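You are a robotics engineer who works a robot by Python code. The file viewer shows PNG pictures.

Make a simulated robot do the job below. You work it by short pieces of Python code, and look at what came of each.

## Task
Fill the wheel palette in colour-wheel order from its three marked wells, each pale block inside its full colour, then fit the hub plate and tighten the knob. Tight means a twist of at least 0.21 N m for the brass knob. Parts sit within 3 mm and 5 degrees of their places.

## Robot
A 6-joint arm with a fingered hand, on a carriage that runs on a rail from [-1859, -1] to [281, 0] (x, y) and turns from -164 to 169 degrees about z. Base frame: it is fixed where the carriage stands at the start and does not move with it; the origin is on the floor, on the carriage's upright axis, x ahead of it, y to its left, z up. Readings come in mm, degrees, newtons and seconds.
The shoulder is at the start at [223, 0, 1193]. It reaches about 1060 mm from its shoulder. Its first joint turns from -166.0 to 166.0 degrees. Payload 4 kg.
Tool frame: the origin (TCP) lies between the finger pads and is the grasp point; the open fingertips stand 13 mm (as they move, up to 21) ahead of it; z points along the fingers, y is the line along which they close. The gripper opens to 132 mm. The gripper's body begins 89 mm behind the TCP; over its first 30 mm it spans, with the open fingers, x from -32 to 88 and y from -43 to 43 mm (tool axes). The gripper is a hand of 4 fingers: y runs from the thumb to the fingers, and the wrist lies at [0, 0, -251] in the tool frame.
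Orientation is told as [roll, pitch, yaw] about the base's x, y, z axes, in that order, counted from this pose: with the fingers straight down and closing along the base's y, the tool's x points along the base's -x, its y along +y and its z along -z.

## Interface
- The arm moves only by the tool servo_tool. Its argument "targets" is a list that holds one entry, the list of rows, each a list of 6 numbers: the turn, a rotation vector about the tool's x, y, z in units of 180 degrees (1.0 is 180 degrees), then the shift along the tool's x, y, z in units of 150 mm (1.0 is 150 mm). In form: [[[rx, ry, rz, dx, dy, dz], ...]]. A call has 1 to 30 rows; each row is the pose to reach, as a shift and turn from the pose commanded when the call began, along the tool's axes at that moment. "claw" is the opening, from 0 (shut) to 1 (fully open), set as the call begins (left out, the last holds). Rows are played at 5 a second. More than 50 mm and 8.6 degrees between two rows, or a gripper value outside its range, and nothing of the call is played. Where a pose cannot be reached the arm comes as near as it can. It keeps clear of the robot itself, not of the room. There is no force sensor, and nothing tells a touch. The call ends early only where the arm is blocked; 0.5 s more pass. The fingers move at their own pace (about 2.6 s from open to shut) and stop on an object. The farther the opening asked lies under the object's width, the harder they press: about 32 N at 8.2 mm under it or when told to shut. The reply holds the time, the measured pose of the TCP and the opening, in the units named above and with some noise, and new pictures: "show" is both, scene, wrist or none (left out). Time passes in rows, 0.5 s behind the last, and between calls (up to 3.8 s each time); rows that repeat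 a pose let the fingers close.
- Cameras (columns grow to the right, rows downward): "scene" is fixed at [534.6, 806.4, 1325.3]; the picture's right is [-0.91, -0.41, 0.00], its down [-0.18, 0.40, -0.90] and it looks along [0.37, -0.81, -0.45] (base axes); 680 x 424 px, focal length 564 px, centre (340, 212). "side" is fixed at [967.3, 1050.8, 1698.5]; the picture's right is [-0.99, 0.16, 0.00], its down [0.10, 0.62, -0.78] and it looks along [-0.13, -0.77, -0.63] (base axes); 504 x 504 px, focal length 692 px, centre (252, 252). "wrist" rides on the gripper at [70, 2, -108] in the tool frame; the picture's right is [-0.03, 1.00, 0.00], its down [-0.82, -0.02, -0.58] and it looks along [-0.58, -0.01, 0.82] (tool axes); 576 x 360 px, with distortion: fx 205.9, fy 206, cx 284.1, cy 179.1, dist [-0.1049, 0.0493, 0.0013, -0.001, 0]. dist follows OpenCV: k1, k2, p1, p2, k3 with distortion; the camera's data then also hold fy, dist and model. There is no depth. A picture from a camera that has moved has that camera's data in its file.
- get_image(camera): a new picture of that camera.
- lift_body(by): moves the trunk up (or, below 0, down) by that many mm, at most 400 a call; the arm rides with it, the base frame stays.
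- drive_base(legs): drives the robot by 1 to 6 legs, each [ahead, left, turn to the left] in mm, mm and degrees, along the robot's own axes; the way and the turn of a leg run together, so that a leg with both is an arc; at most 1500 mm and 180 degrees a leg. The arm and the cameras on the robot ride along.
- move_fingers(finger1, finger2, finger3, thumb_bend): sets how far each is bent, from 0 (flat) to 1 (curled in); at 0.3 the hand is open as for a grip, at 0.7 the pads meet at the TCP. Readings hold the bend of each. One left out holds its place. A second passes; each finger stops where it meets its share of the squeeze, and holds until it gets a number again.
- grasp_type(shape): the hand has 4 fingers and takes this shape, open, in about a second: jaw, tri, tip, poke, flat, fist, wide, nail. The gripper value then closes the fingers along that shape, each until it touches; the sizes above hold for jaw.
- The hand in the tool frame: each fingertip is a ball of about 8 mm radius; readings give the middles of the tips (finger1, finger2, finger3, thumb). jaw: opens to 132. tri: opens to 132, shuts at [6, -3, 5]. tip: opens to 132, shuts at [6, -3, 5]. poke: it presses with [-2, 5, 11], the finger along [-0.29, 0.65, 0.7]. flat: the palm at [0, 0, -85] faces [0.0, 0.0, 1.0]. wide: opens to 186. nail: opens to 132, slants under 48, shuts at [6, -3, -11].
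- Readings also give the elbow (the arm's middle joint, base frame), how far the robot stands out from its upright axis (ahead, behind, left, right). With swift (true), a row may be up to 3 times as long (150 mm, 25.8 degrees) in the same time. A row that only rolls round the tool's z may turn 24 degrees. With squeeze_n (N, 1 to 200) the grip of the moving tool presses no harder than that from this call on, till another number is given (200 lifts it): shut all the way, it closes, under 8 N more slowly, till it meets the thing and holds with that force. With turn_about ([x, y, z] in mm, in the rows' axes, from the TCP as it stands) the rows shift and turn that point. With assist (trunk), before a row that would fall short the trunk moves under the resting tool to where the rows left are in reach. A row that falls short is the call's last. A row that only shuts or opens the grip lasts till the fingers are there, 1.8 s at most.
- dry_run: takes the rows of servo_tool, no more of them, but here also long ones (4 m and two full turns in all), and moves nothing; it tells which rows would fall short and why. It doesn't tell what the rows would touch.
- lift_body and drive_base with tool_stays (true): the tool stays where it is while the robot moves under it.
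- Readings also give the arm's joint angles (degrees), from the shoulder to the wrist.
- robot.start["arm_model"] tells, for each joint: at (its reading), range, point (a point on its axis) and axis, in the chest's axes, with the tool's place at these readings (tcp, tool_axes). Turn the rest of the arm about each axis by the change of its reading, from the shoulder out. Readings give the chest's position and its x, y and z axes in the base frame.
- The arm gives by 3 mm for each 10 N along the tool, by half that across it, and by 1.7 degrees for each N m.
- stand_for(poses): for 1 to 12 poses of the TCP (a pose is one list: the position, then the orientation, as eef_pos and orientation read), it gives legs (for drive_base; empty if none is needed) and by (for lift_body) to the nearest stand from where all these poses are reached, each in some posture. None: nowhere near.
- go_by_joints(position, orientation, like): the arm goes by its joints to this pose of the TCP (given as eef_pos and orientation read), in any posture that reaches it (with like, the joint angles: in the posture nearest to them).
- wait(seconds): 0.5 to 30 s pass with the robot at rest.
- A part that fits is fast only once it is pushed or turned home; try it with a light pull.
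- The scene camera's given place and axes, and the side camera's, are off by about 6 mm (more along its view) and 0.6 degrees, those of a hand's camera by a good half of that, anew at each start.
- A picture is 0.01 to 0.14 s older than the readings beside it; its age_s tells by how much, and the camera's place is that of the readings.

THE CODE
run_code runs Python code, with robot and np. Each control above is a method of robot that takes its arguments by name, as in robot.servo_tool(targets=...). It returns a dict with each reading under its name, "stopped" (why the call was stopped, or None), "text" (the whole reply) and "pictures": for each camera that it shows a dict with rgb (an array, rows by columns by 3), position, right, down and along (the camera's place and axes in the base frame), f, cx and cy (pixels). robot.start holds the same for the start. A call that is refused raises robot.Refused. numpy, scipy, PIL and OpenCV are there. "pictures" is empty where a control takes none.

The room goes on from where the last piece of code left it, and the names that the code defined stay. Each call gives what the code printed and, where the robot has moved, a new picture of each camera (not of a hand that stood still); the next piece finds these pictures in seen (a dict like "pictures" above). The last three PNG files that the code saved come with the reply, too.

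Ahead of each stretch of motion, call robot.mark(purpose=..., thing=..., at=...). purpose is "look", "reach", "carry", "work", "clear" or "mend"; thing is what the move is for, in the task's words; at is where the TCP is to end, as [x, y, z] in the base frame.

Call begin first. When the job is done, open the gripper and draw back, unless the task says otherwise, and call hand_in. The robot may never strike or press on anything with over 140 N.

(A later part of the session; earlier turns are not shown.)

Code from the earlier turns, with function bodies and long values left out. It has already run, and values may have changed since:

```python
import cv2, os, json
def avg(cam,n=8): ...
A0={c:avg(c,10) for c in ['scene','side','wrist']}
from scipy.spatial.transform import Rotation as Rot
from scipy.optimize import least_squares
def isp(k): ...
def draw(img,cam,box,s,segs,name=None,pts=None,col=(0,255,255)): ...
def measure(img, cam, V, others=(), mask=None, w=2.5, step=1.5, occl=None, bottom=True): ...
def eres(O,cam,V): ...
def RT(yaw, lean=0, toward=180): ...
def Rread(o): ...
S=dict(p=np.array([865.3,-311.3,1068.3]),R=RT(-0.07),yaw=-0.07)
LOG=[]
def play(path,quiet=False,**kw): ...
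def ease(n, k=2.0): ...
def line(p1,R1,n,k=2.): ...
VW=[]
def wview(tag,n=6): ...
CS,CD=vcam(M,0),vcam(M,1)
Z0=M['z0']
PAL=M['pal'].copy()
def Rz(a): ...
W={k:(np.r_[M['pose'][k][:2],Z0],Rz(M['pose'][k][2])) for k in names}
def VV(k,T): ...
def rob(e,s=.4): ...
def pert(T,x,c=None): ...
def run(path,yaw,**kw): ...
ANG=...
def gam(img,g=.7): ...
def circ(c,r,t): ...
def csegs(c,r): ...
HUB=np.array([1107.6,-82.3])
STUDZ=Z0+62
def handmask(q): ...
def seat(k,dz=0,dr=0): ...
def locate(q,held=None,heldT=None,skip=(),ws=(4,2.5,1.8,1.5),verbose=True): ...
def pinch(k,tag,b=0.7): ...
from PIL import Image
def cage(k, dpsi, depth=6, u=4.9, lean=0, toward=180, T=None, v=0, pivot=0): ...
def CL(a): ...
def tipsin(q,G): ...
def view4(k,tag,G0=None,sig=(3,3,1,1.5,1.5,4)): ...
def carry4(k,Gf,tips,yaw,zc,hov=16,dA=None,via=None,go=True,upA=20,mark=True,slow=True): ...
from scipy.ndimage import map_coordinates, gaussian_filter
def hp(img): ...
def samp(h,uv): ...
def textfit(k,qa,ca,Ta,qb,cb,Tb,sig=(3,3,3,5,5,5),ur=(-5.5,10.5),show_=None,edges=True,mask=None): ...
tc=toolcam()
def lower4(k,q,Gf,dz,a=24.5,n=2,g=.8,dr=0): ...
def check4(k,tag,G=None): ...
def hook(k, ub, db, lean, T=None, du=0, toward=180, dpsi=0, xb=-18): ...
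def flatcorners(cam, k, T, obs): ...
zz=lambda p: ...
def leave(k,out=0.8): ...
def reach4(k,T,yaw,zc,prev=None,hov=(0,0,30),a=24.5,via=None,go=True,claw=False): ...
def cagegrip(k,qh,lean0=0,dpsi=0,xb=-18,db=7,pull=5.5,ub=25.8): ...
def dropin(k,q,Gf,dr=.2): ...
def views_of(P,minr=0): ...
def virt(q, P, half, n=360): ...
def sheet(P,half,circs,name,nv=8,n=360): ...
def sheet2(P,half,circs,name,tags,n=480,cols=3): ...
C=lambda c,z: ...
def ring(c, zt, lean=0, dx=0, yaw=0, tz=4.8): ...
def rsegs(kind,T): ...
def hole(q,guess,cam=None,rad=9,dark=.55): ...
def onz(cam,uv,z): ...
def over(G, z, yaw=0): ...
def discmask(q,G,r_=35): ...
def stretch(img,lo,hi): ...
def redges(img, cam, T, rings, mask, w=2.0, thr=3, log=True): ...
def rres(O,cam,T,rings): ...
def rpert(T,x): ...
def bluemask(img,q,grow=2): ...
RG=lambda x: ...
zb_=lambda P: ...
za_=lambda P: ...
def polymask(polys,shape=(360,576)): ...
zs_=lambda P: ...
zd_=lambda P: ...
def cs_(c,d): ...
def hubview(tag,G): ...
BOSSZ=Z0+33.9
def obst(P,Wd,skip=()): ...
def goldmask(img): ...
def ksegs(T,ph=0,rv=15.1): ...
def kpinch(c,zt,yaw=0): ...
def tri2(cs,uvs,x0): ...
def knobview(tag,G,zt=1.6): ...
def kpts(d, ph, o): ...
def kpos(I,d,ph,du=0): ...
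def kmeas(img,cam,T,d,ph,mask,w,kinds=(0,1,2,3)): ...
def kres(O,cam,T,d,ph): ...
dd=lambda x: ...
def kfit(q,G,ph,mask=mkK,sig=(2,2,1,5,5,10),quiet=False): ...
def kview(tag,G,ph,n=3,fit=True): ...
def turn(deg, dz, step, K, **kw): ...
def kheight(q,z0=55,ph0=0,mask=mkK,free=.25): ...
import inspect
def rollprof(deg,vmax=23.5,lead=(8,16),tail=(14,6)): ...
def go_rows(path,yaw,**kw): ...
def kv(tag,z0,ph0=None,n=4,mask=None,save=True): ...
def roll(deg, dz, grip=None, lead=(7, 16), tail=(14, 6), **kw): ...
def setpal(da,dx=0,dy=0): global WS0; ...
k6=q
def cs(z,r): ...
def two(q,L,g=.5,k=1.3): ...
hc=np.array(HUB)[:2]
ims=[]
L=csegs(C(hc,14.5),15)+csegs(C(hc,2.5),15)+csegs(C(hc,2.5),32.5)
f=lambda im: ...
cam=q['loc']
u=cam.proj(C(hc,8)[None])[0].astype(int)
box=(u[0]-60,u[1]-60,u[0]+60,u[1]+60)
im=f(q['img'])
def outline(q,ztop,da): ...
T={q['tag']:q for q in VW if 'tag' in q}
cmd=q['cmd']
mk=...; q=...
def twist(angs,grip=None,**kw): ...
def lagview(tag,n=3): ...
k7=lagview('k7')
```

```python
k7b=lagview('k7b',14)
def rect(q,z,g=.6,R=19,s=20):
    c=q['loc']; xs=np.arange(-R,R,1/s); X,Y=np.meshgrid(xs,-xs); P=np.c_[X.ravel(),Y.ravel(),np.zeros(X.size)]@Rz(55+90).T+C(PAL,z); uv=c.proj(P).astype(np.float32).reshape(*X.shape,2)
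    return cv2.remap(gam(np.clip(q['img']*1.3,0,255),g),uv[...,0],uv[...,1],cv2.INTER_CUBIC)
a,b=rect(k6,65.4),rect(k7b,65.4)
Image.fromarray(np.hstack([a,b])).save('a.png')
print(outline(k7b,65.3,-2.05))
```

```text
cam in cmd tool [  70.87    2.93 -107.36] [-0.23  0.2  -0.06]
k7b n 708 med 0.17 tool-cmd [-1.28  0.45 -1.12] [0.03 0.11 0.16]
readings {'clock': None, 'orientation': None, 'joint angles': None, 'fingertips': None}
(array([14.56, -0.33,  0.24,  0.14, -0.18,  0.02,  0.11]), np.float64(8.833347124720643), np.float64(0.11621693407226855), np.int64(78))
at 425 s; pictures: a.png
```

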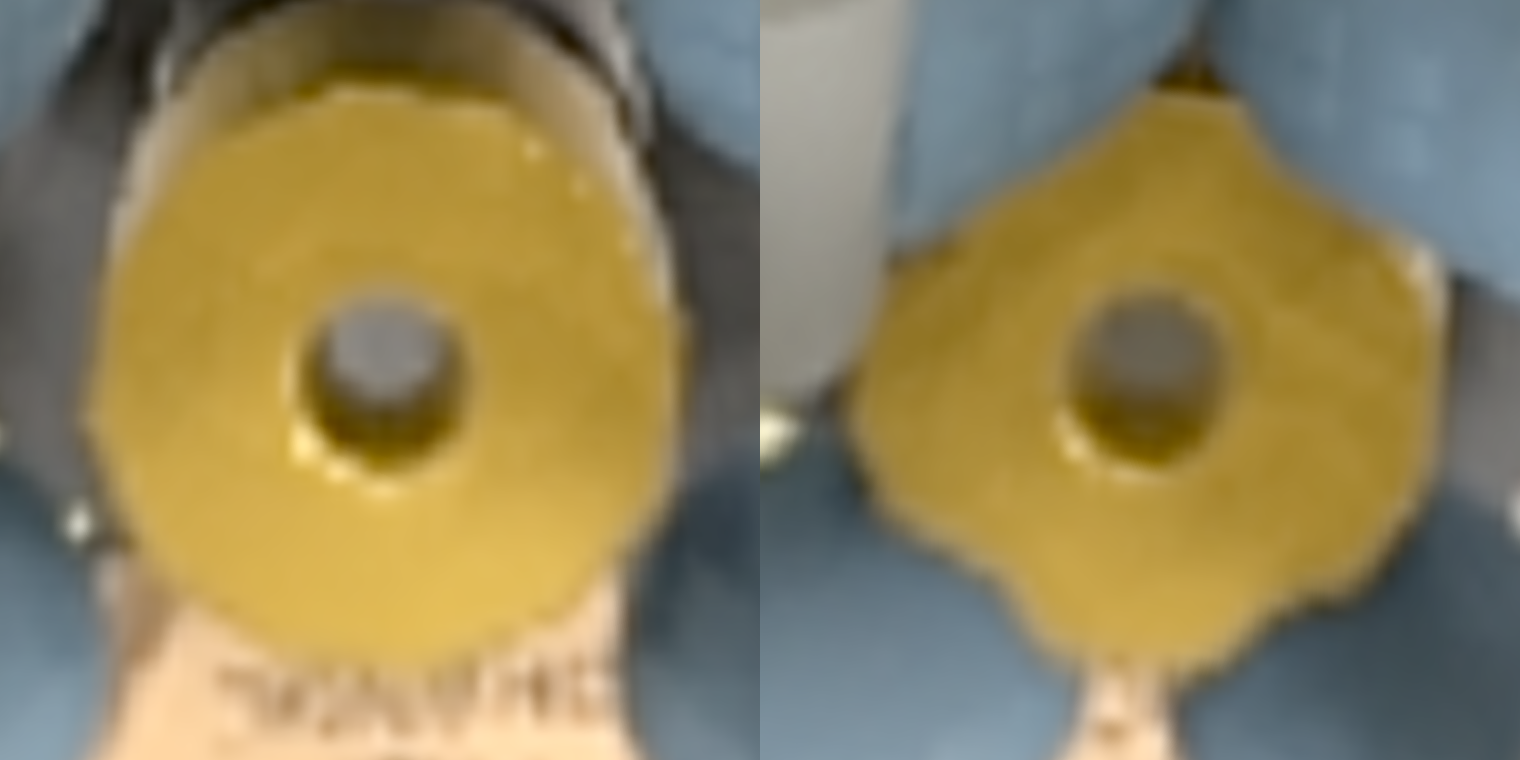

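```python
r=twist([2,6,10,12])
k8=lagview('k8',10)
Image.fromarray(np.hstack([rect(k7b,65.4),rect(k8,65.4)])).save('a.png')
```

```text
t 426.6 stop None yaw 37 err [-1.02  0.59 -0.23] [-0.05  0.36  0.2 ] j7 -142.2 tips [[17.3, 7.3, 4.1], [-18.0, 8.1, 3.8], [-18.0, -6.8, 3.7], [18.9, -8.0, 3.5]]
cam in cmd tool [  72.12    2.85 -107.16] [-0.34  0.1  -0.11]
k8 n 693 med 0.2 tool-cmd [-0.89  0.86 -0.87] [0.09 0.06 0.27]
readings {'clock': None, 'orientation': None, 'joint angles': None, 'fingertips': None}
at 427 s; pictures: scene, wrist, side, a.png
```

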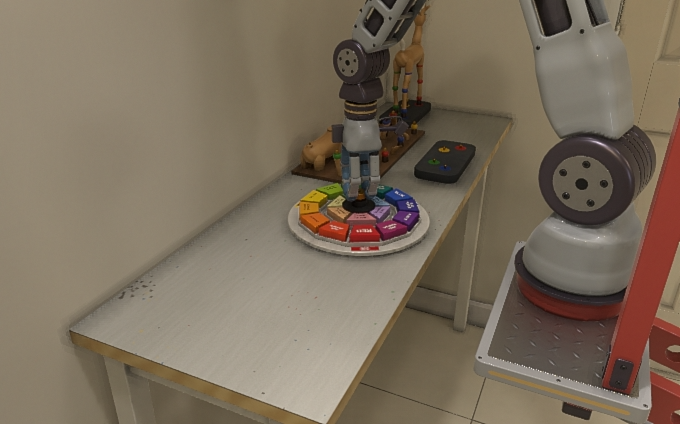

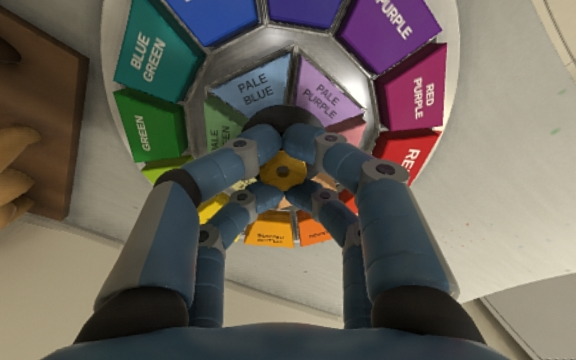

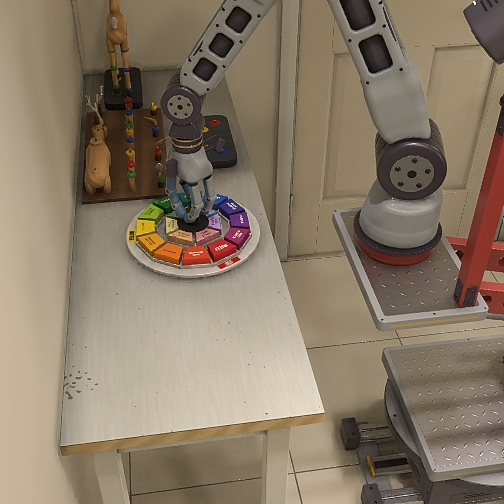

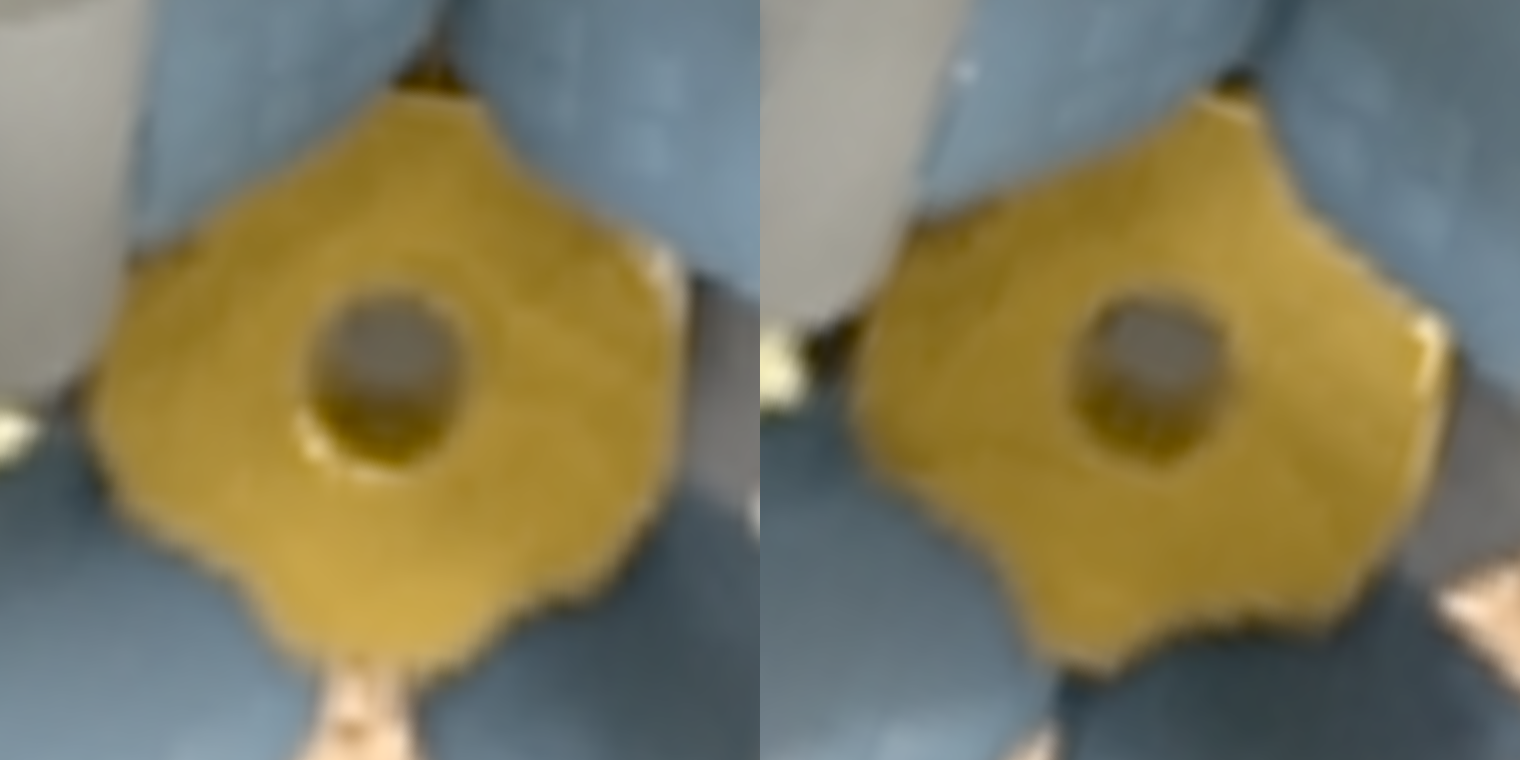

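```python
k8b=wview('k8b',24); k8b['loc']=k8['loc']
def enh(q): 
    f=q['img']; return gam(np.clip(f*2.0,0,255),.8)
def big(q): return cv2.resize(enh(q)[143:203,253:313],None,fx=13,fy=13,interpolation=cv2.INTER_LANCZOS4)
def chroma(q):
    f=q['img']; y=np.log((f[...,0]+f[...,1])/2+5); y=y[143:203,253:313]; y=cv2.resize(y.astype(np.float32),None,fx=13,fy=13,interpolation=cv2.INTER_CUBIC); y=y-gaussian_filter(y,30)
    return np.repeat(np.clip(128+y*700,0,255).astype(np.uint8)[...,None],3,2)
Image.fromarray(np.vstack([np.hstack([big(k7b),big(k8b)]),np.hstack([chroma(k7b),chroma(k8b)])])).save('a.png')
```

```text
cam in cmd tool [  72.12    2.85 -107.16] [-0.34  0.1  -0.11]
at 427 s; pictures: a.png
```

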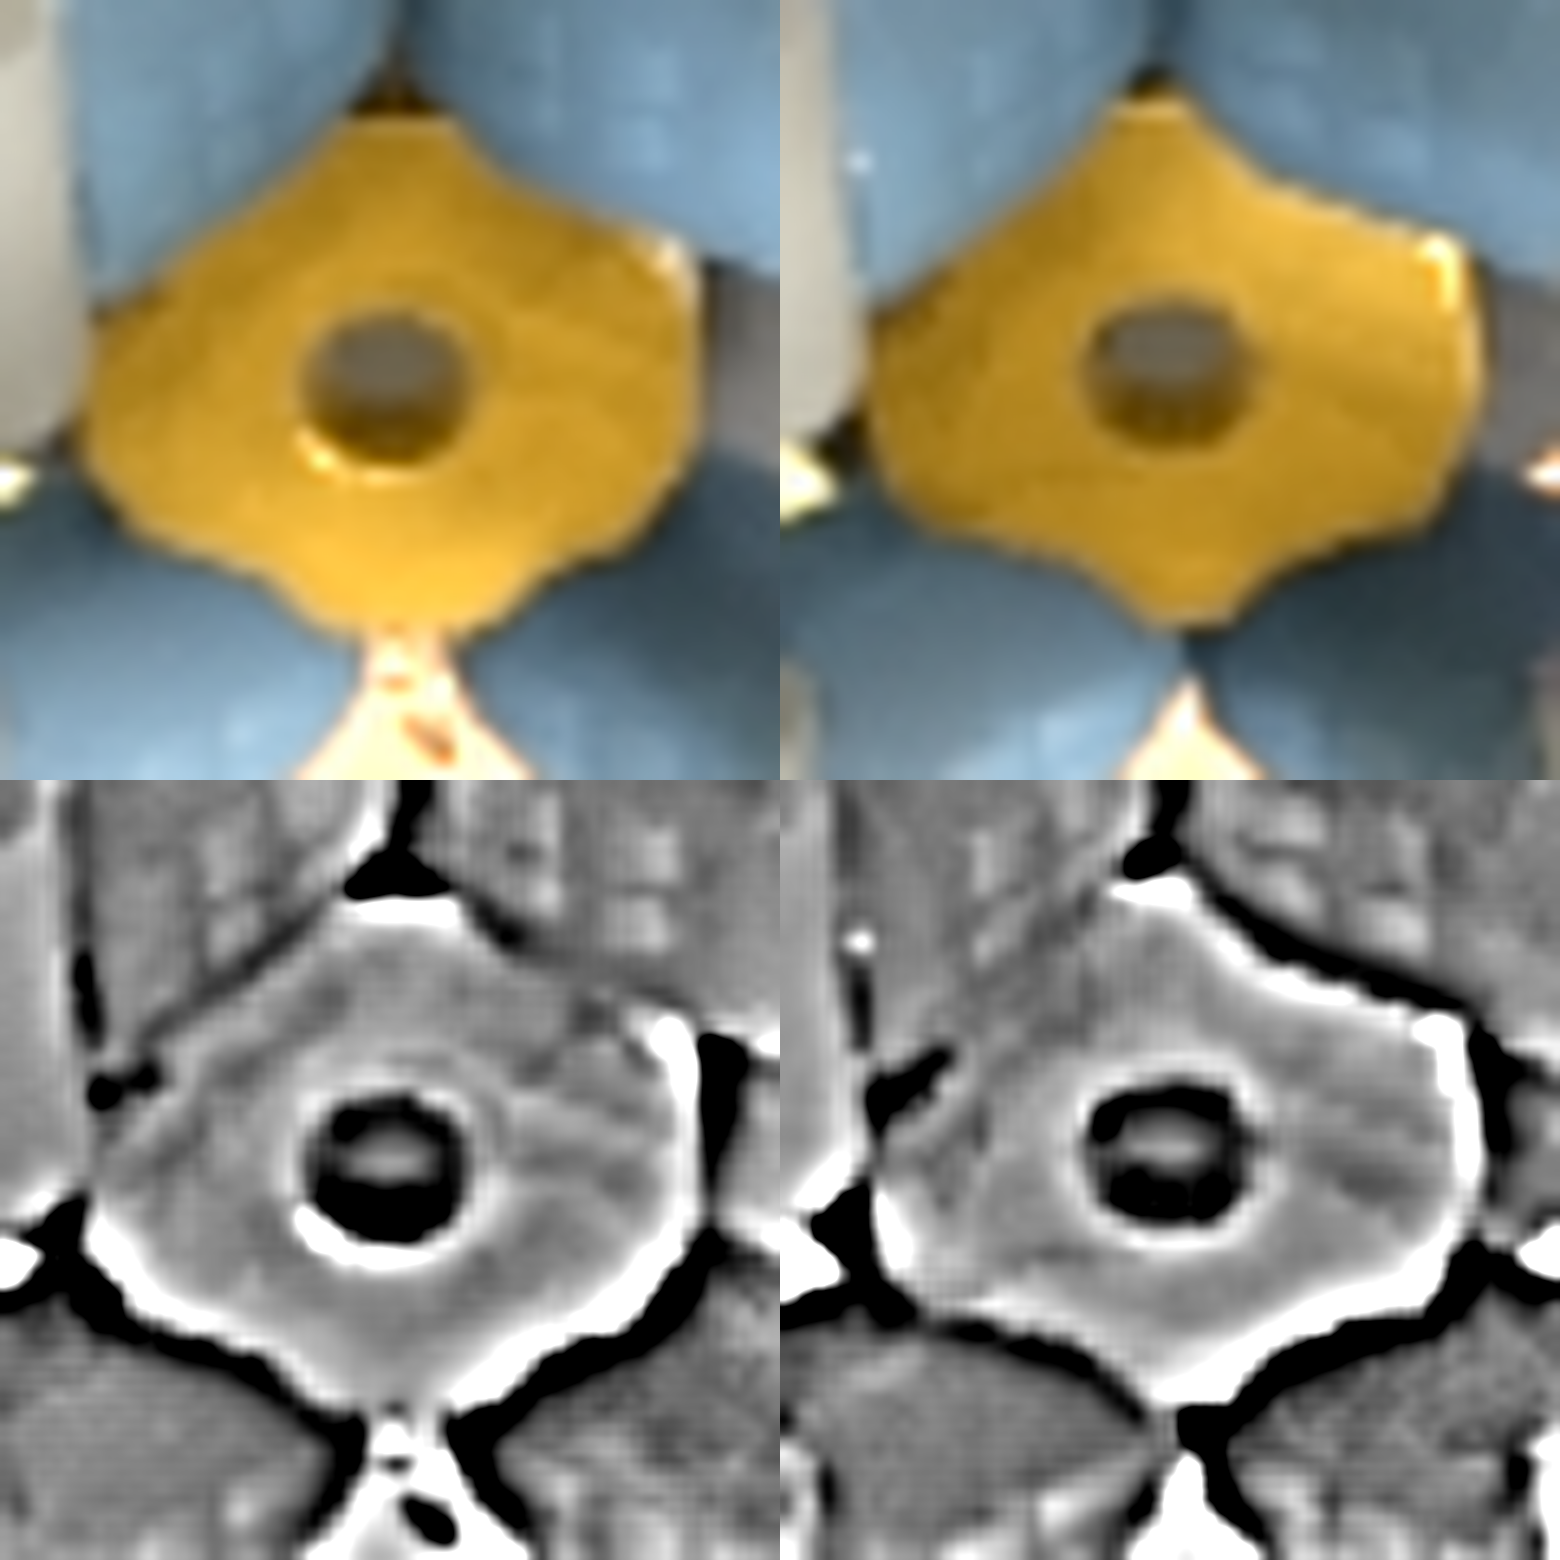

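```python
robot.mark(purpose='clear',thing='brass knob',at=[float(v) for v in S['p']])
r=play([(S['p'].copy(),S['R'].copy())],claw=CL(26))
k9=lagview('k9',16)
print(outline(k9,65.3,-2.05)); print(outline(k6,65.3,-2.05))
Image.fromarray(np.hstack([rect(k6,65.4),rect(k9,65.4)])).save('a.png')
sc=avg('scene',14); sd=avg('side',14); k9['sc'],k9['sd']=sc['img'],sd['img']
Image.fromarray(two(k9,cs(48.5,15)+cs(65.3,15)+cs(55.3,15))).save('b.png')
```

```text
t 427.6 rows 1 stop None cmd [ 907.52 -110.09  867.63] err [-0.32  0.19  0.37] [0.01 0.28 0.2 ] j [15.0, 19.4, 0.0, 127.2, 0.1, 33.8, -142.2] tips [[18.3, 25.5, 5.4], [-18.0, 25.3, 4.9], [-18.7, -26.1, 4.2], [18.1, -25.8, 4.7]] [0.59, 0.59, 0.59, 0.59] 36.3
cam in cmd tool [  69.82    2.75 -108.36] [-0.21  0.12 -0.16]
k9 n 702 med 0.18 tool-cmd [ 0.13  1.32 -0.23] [ 0.1  -0.    0.27]
readings {'clock': None, 'orientation': None, 'joint angles': None, 'fingertips': None}
(array([14.82, -0.28,  0.17, -0.09, -0.12,  0.24,  0.12]), np.float64(4.365564263001975), np.float64(0.2680780688428871), np.int64(109))
(array([14.82, -0.17,  0.41, -0.01, -0.04,  0.1 ,  0.07]), np.float64(5.027736731636977), np.float64(0.11893753935412223), np.int64(95))
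at 428 s; pictures: scene, wrist, side, a.png, b.png
```

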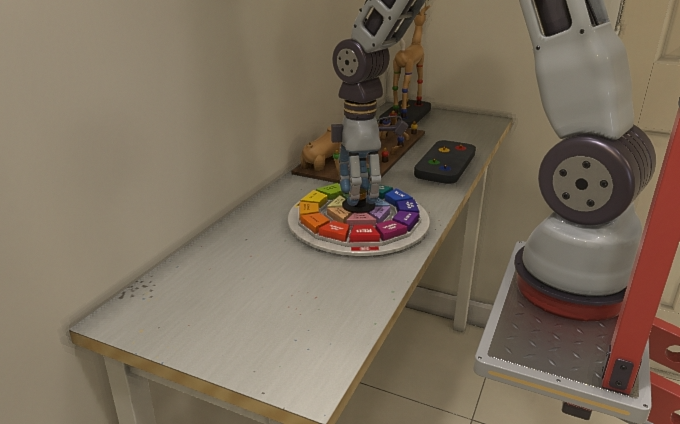

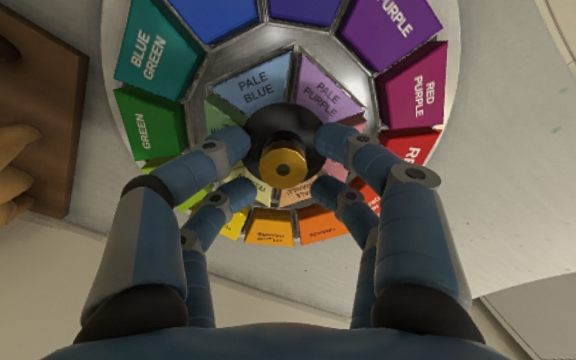

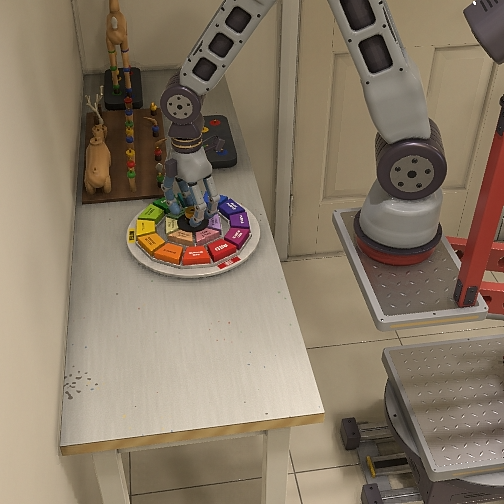

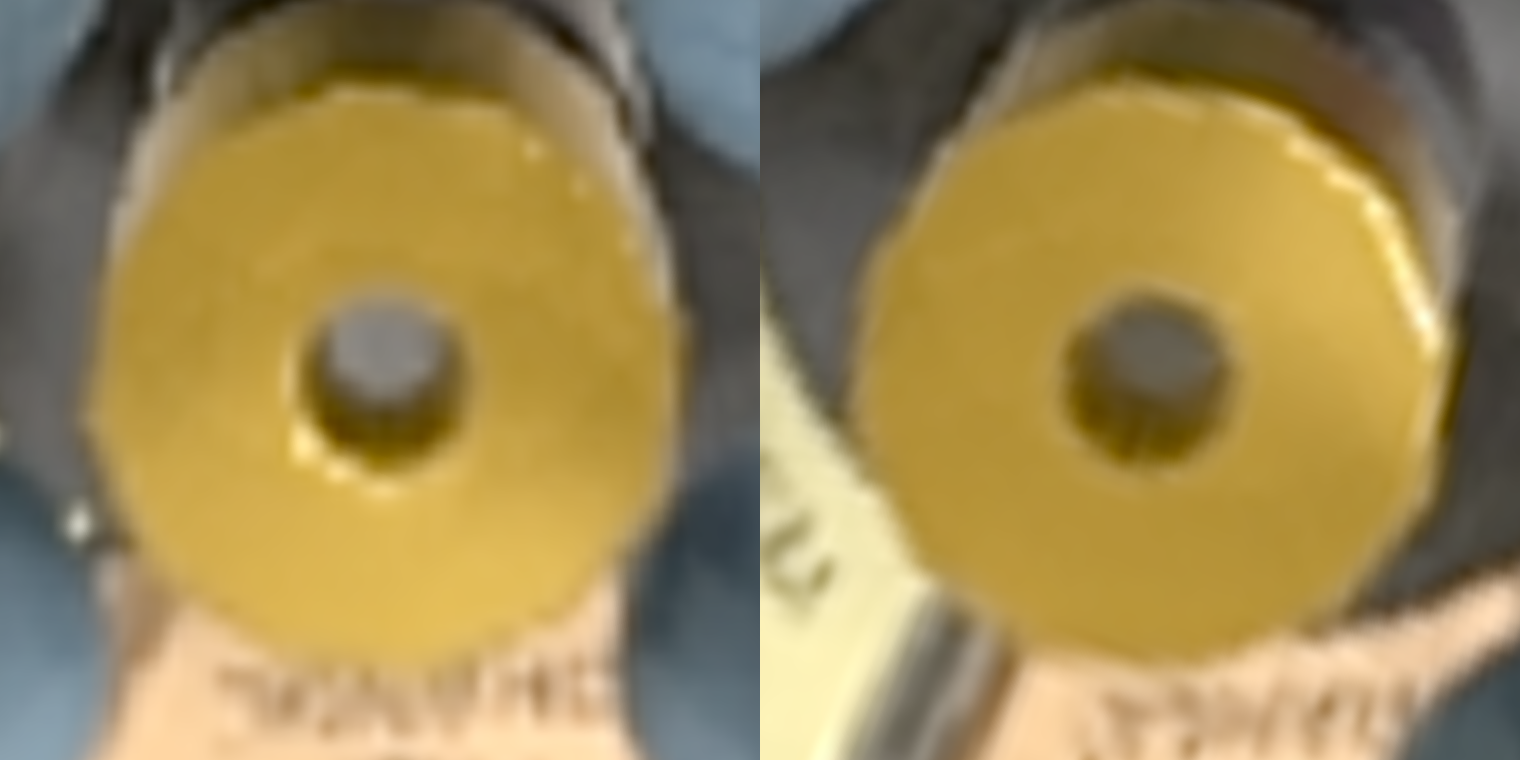

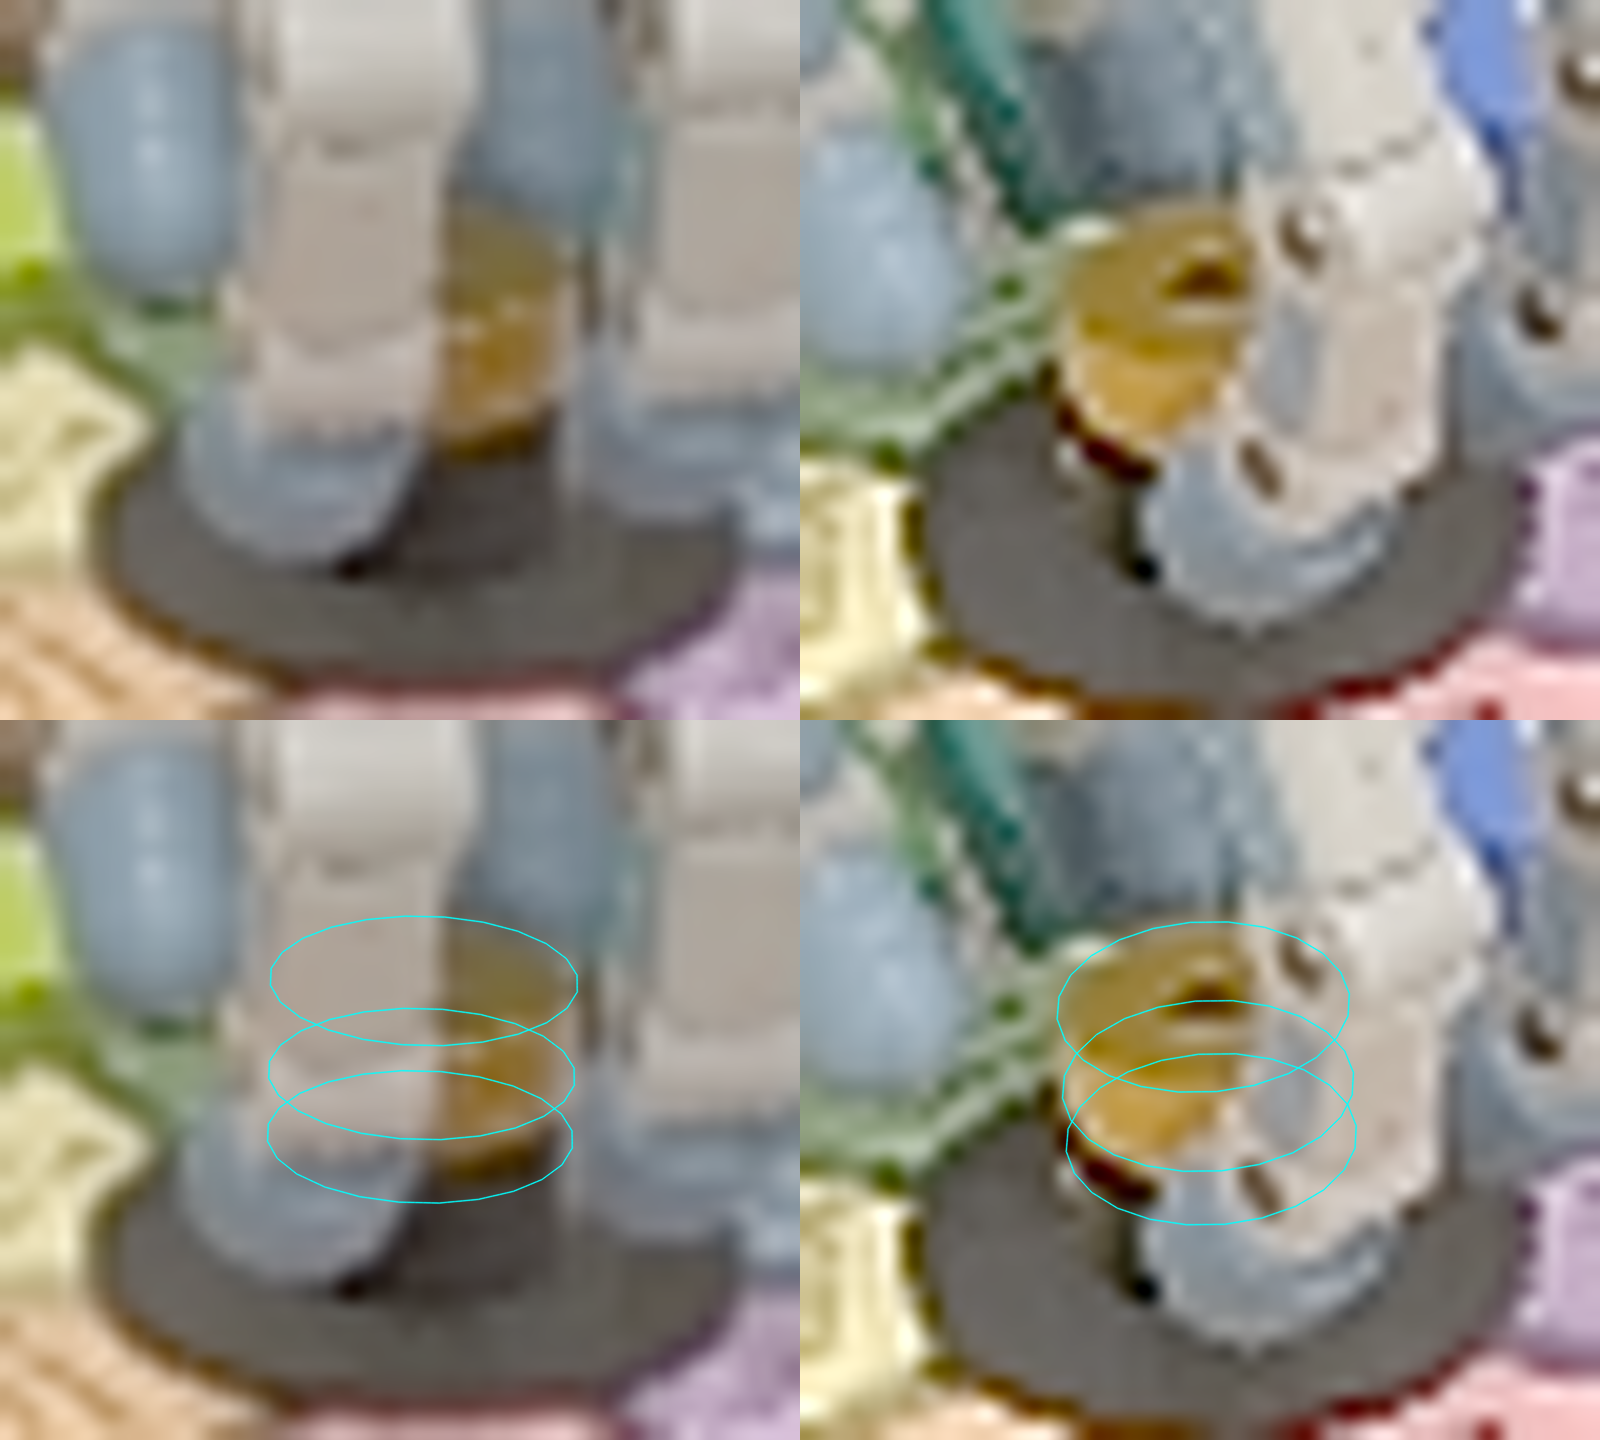

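```python
Kp=np.array([-18.,0,0]); ax=np.r_[PAL[0]+.4,PAL[1]-.7,Z0+65.6]
R1=RT(47); p1=ax-R1@Kp
robot.mark(purpose='reach',thing='brass knob',at=[float(v) for v in p1])
r=run(line(p1,R1,4,1.5),47)
def lagview(tag,n=3,kx=-18):
    q=wview(tag,n); q['mask']=handmask(q); mk=q['mask'].astype(np.uint8); u=tc.proj(np.array([[kx,0,3.]]))[0]; cv2.circle(mk,(int(u[0]),int(u[1])),32,1,-1); q['mask']=mk>0; locate(q); return q
k10=lagview('k10',8)
print('knob in tool',k10['tool'][1].T@(C(PAL,60.3)-k10['tool'][0])); print(outline(k10,65.3,-2.05))
```

```text
t 428.7 rows 4 stop None cmd [ 894.79 -123.46  868.48] err [-0.09  2.26 -1.88] [ 0.2   0.36 -0.  ] j [17.4, 18.5, 0.0, 128.7, 0.1, 33.2, -154.4] tips [[18.3, 25.5, 5.4], [-18.0, 25.3, 4.9], [-18.7, -26.1, 4.2], [18.1, -25.8, 4.7]] [0.59, 0.59, 0.59, 0.59] 36.4
cam in cmd tool [  71.47    2.39 -108.12] [-0.4   0.03  0.08]
k10 n 708 med 0.16 tool-cmd [-0.69  1.36 -1.05] [ 0.13  0.1  -0.03]
knob in tool [-17.71  -0.67   4.26]
(array([14.77, -0.36,  0.26,  0.14, -0.11,  0.18, -0.04]), np.float64(1.1144983439430196), np.float64(0.18630938677158684), np.int64(109))
at 429 s; pictures: scene, wrist, side
```

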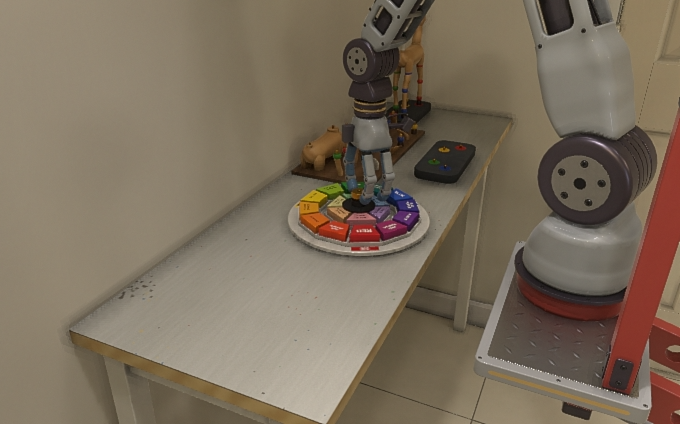

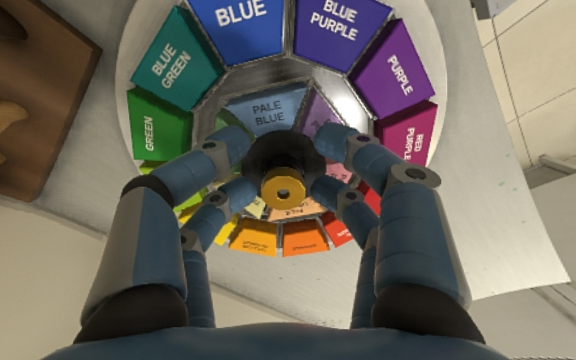

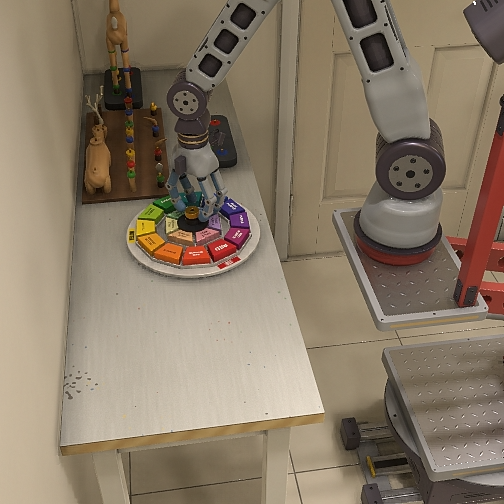

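```python
def ktwist(angs,K,grip=None,**kw):
    K=np.r_[K[:2],0.]; axp=S['p']+S['R']@K
    rows=([[0.]*6] if grip is not None else [])+[[0,0,float(a/180),0,0,0] for a in angs]
    if grip is not None: kw['claw']=grip
    r=robot.servo_tool(targets=[rows],turn_about=[float(v) for v in K],**kw)
    S['R']=Rz(-angs[-1])@S['R']; S['p']=axp-S['R']@K; S['yaw']-=angs[-1]
    LOG.append((S['p'].copy(),S['R'].copy(),{k:v for k,v in r.items() if k!='pictures'}))
    print('t',r['clock'],'stop',r['stopped'],'yaw',S['yaw'],'err',np.array(r['eef_pos'])-S['p'],np.degrees(Rot.from_matrix(Rread(r['orientation'])@S['R'].T).as_rotvec()),'j',r['joint angles'],'tips',r['fingertips'])
    return r
K=np.array([-17.9,-.3,0])
robot.mark(purpose='work',thing='brass knob',at=[float(v) for v in S['p']+S['R']@K-Rz(-9)@S['R']@K])
r=ktwist([1.5,4.5,7.5,9],K,grip=CL(9),squeeze_n=32)
k11=lagview('k11',3)
print('knob in tool',k11['tool'][1].T@(C(PAL,60.3)-k11['tool'][0])); print(outline(k11,65.3,-2.05))
Image.fromarray(np.hstack([rect(k10,65.4),rect(k11,65.4)])).save('a.png')
```

```text
t 434.9 stop None yaw 38 err [-0.33  1.06 -1.48] [0.02 0.14 1.  ] j [17.0, 18.3, 0.0, 129.2, -0.3, 32.7, -145.8] tips [[17.8, 4.7, 3.1], [-18.2, 19.4, 4.4], [-17.4, -18.4, 5.0], [18.2, -4.0, 2.5]]
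cam in cmd tool [  69.95    2.44 -107.22] [-0.11  0.22 -0.94]
k11 n 720 med 0.19 tool-cmd [ 0.24  1.05 -1.7 ] [-0.02  0.07  0.97]
knob in tool [-17.24  -0.16   3.58]
(array([14.86, -0.16,  0.1 , -0.18,  0.06,  0.08,  0.07]), np.float64(5.595337268322282), np.float64(0.1074798837596951), np.int64(80))
at 436 s; pictures: scene, wrist, side, a.png
```

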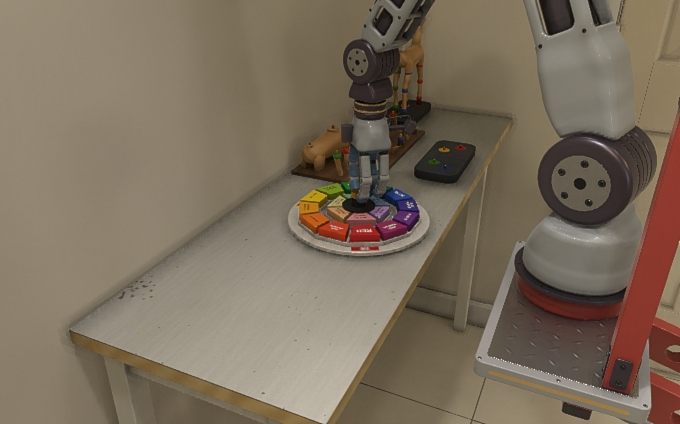

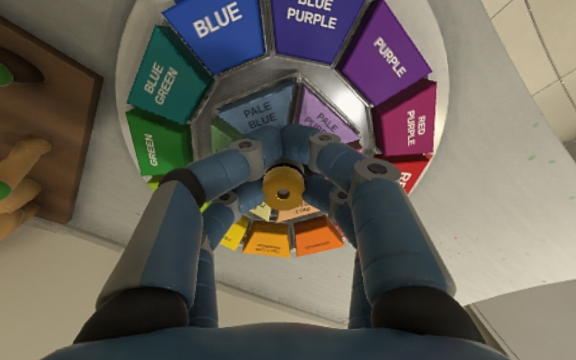

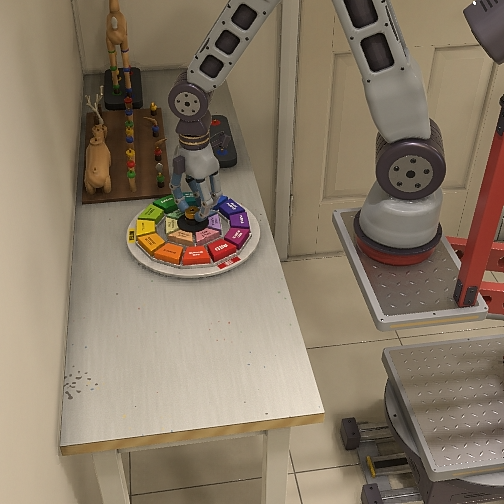

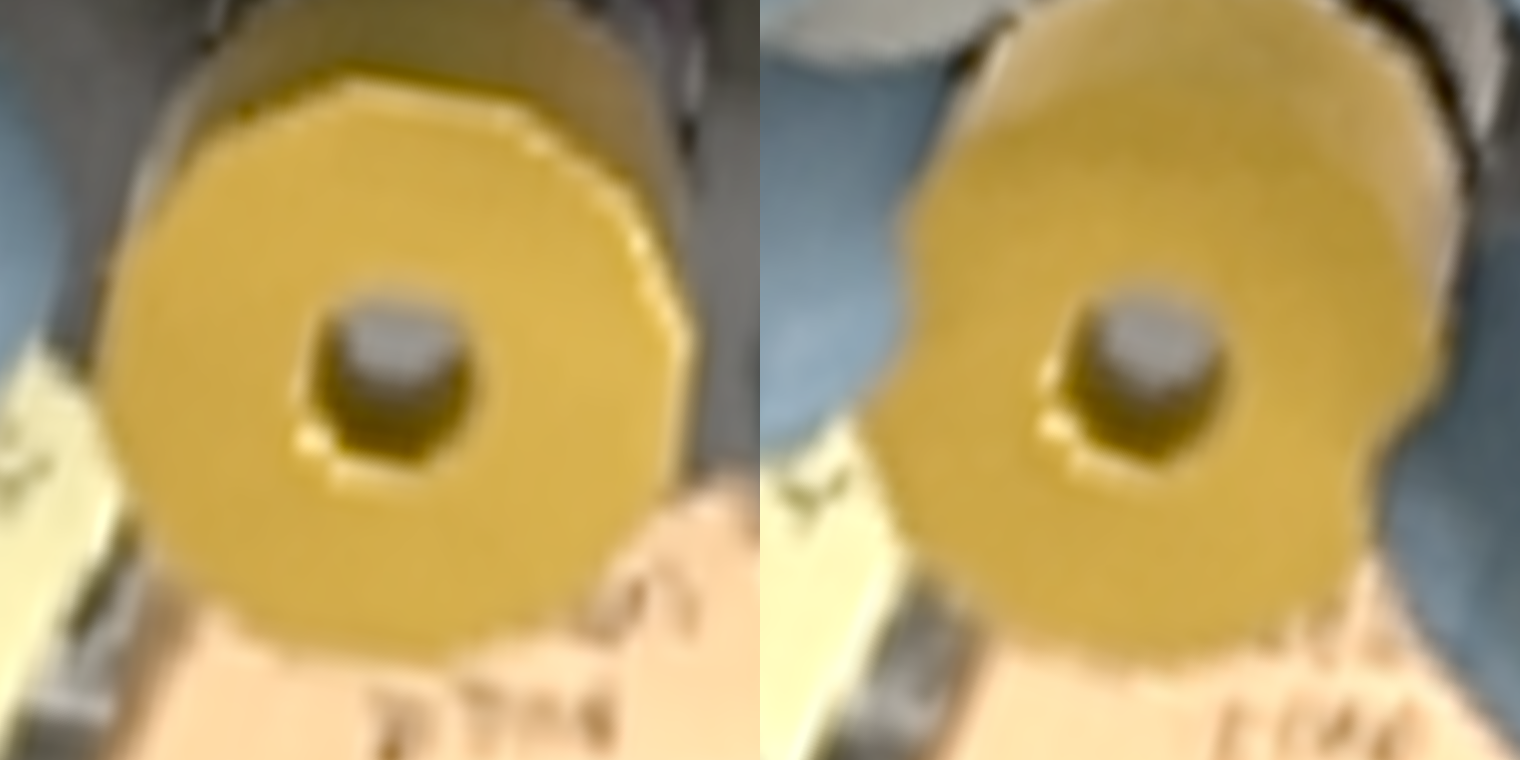

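```python
p0=S['p'].copy(); pe=np.array([PAL[0]-105,PAL[1]-55,Z0+175.]); Re=RT(25)
robot.mark(purpose='clear',thing='brass knob',at=[float(v) for v in pe])
r=play([(S['p'].copy(),S['R'].copy())],claw=CL(28))
assert min(abs(t[1]) for t in r['fingertips'])>25
k12=lagview('k12',2); print(outline(k12,65.3,-2.05))
pc=p0+[0,0,85]; rv=Rot.from_matrix(Re@S['R'].T).as_rotvec()
path=[((1-s)**2*p0+2*s*(1-s)*pc+s*s*pe,Rot.from_rotvec(rv*s*s).as_matrix()@S['R']) for s in ease(10,2.5)]
print(np.round([p-C(PAL,0) for p,R in path],0).T)
r=run(path,25,claw=CL(74))
```

```text
t 437.9 rows 1 stop None cmd [ 892.93 -121.36  868.48] err [-1.73  0.06 -0.08] [0.02 0.14 0.1 ] j [17.1, 18.1, 0.0, 129.2, -0.1, 32.8, -145.2] tips [[18.3, 26.6, 5.2], [-18.2, 28.9, 5.7], [-17.3, -29.5, 5.0], [17.9, -26.6, 4.8]] [0.59, 0.58, 0.57, 0.58] 41.0
cam in cmd tool [  70.95    2.46 -108.42] [-0.08  0.08 -0.15]
k12 n 682 med 0.18 tool-cmd [-0.27  1.09 -0.61] [0.05 0.04 0.2 ]
(array([14.82, -0.11,  0.16, -0.05, -0.01,  0.07, -0.02]), np.float64(0.4744014985290266), np.float64(0.07083943563410454), np.int64(112))
[[ -14.  -15.  -19.  -27.  -37.  -49.  -65.  -84.  -98. -105.]
 [ -12.  -12.  -14.  -18.  -23.  -29.  -36.  -45.  -52.  -55.]
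 [  72.   86.  104.  121.  135.  148.  159.  168.  173.  175.]]
t 440.4 rows 10 stop None cmd [ 801.67 -164.59  977.88] err [ 0.33 -0.81 -0.28] [0.1  0.27 0.1 ] j [28.8, -0.9, 0.0, 132.5, 0.0, 48.6, -143.9] tips [[17.9, 74.0, 5.5], [-18.3, 73.9, 4.9], [-17.6, -73.6, 4.9], [17.4, -74.1, 5.4]] [0.3, 0.3, 0.3, 0.3] 131.7
at 440 s; pictures: scene, wrist, side
```

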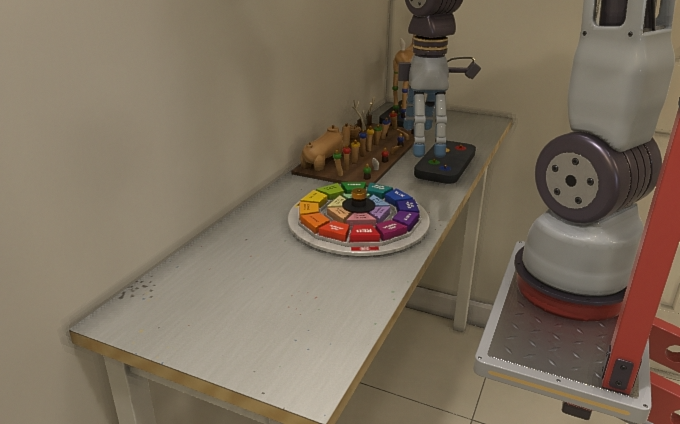

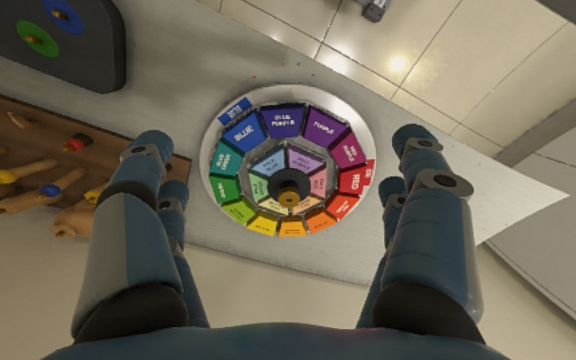

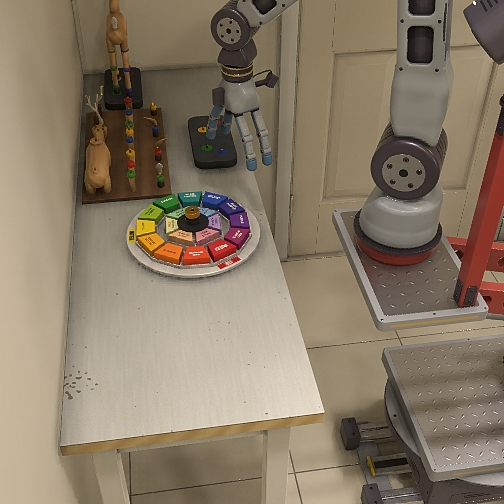

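```python
qf=wview('final',16); qf['mask']=handmask(qf); mk=qf['mask'].astype(np.uint8); cv2.circle(mk,(289,190),22,1,-1); qf['mask']=mk>0; c=locate(qf)
sc=avg('scene',16); sd=avg('side',16); qf['sc'],qf['sd']=sc['img'],sd['img']
def mfit(k):
    T0=seat(k); x=np.zeros(6); sig=np.array((3,3,3,3,3,4.)); oth=[VV(j,W[j]) for j in W if j!=k]
    views=[(qf['img'],c,qf['mask']),(qf['sc'],CS,None),(qf['sd'],CD,None)]
    for w in(2,1.5,1.2):
        ob=[]
        for img,cam,mk in views:
            if mk is None:
                mk=np.zeros(img.shape[:2],np.uint8); cv2.fillConvexPoly(mk,cv2.convexHull(cam.proj(np.r_[circ(C(PAL,36),35,np.linspace(0,6.28,30)),circ(C(PAL,66),17,np.linspace(0,6.28,30))]).astype(np.int32)),1); mk=mk>0
            O=measure(img,cam,VV(k,pert(T0,x)),oth,mk,w=w,step=1.5,bottom=False)
            if O is not None: ob.append((cam,O))
        def res(x):
            res.e=[eres(O,cam,VV(k,pert(T0,x))) for cam,O in ob]; return np.r_[rob(np.concatenate(res.e),.4),x/sig]
        x=least_squares(res,x).x; res(x)
    print(f'{k:3s}',x.round(1),[(len(e),round(float(np.median(np.abs(e))),2)) for e in res.e])
for k in sorted(W,key=lambda k:(isp(k),ANG[k])): mfit(k)
Image.fromarray(draw(gam(qf['img'],.8),c,(190,75,390,250),6,[])).save('a.png')
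Image.fromarray(two(qf,cs(48.5,15)+cs(65.3,15))).save('b.png')
a=draw(gam(qf['sc'],.8),CS,(280,165,440,265),6,[]); b=draw(gam(qf['sd'],.8),CD,(115,182,275,282),6,[]); Image.fromarray(np.vstack([a,b])).save('c.png')
```

```text
cam in cmd tool [  69.82    0.44 -108.52] [-0.28  0.07 -0.13]
final n 718 med 0.12 tool-cmd [ 0.36  0.25 -1.42] [ 0.16 -0.08  0.14]
Y   [ 0.5  0.9  0.2 -0.7 -0.4 -0.5] [(46, 0.12), (32, 0.05), (30, 0.15)]
YO  [ 0.8  0.7 -0.  -0.2 -0.4 -0.3] [(29, 0.11), (22, 0.09), (37, 0.08)]
O   [ 0.8  0.3 -0.1 -0.3  0.6  0.2] [(45, 0.09), (36, 0.07), (39, 0.07)]
RO  [-0.3  0.3  0.  -0.1  1.2 -0.7] [(49, 0.07), (39, 0.11), (39, 0.19)]
R   [-0.5  0.6  0.1 -0.1  1.2 -0.6] [(56, 0.15), (38, 0.12), (38, 0.11)]
RP  [ 1.2 -0.1  0.5  0.7  0.2 -0.7] [(65, 0.15), (39, 0.18), (35, 0.17)]
P   [-0.   0.3  0.1  0.9  0.4 -0.3] [(75, 0.18), (34, 0.11), (28, 0.1)]
BP  [ 0.   0.1  0.1 -0.3 -0.4 -0.7] [(79, 0.23), (22, 0.09), (31, 0.09)]
B   [ 0.6 -0.  -0.1 -0.8  0.1  0. ] [(75, 0.12), (33, 0.19), (32, 0.19)]
BG  [-0.2  0.5 -0.2 -0.1  0.1 -1.1] [(63, 0.24), (30, 0.09), (31, 0.14)]
G   [ 0.8  0.3  0.2 -0.1 -0.9 -0.6] [(56, 0.12), (10, 0.02), (32, 0.12)]
YG  [ 0.2  0.5  0.  -0.8 -0.3 -1.1] [(49, 0.16), (31, 0.12), (35, 0.09)]
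pY  [-0.1  0.1  0.3 -0.2  0.3 -0.5] [(28, 0.06), (19, 0.05), (23, 0.1)]
pO  [ 0.2 -0.4 -0.1 -0.3 -0.2  0.6] [(27, 0.1), (23, 0.15), (28, 0.11)]
pR  [ 0.7 -0.1  0.2  0.5  1.3 -0.5] [(41, 0.14), (31, 0.12), (24, 0.17)]
pP  [-0.2  0.1 -0.3  0.5  0.4  0.5] [(37, 0.14), (24, 0.14), (22, 0.18)]
pB  [ 0.3 -1.1  0.7  0.4 -0.4  0.4] [(38, 0.11), (20, 0.1), (17, 0.31)]
pG  [ 0.2  0.5  0.4 -0.5 -0.5 -0.1] [(38, 0.18), (2, 0.36), (16, 0.75)]
at 440 s; pictures: a.png, b.png, c.png
```

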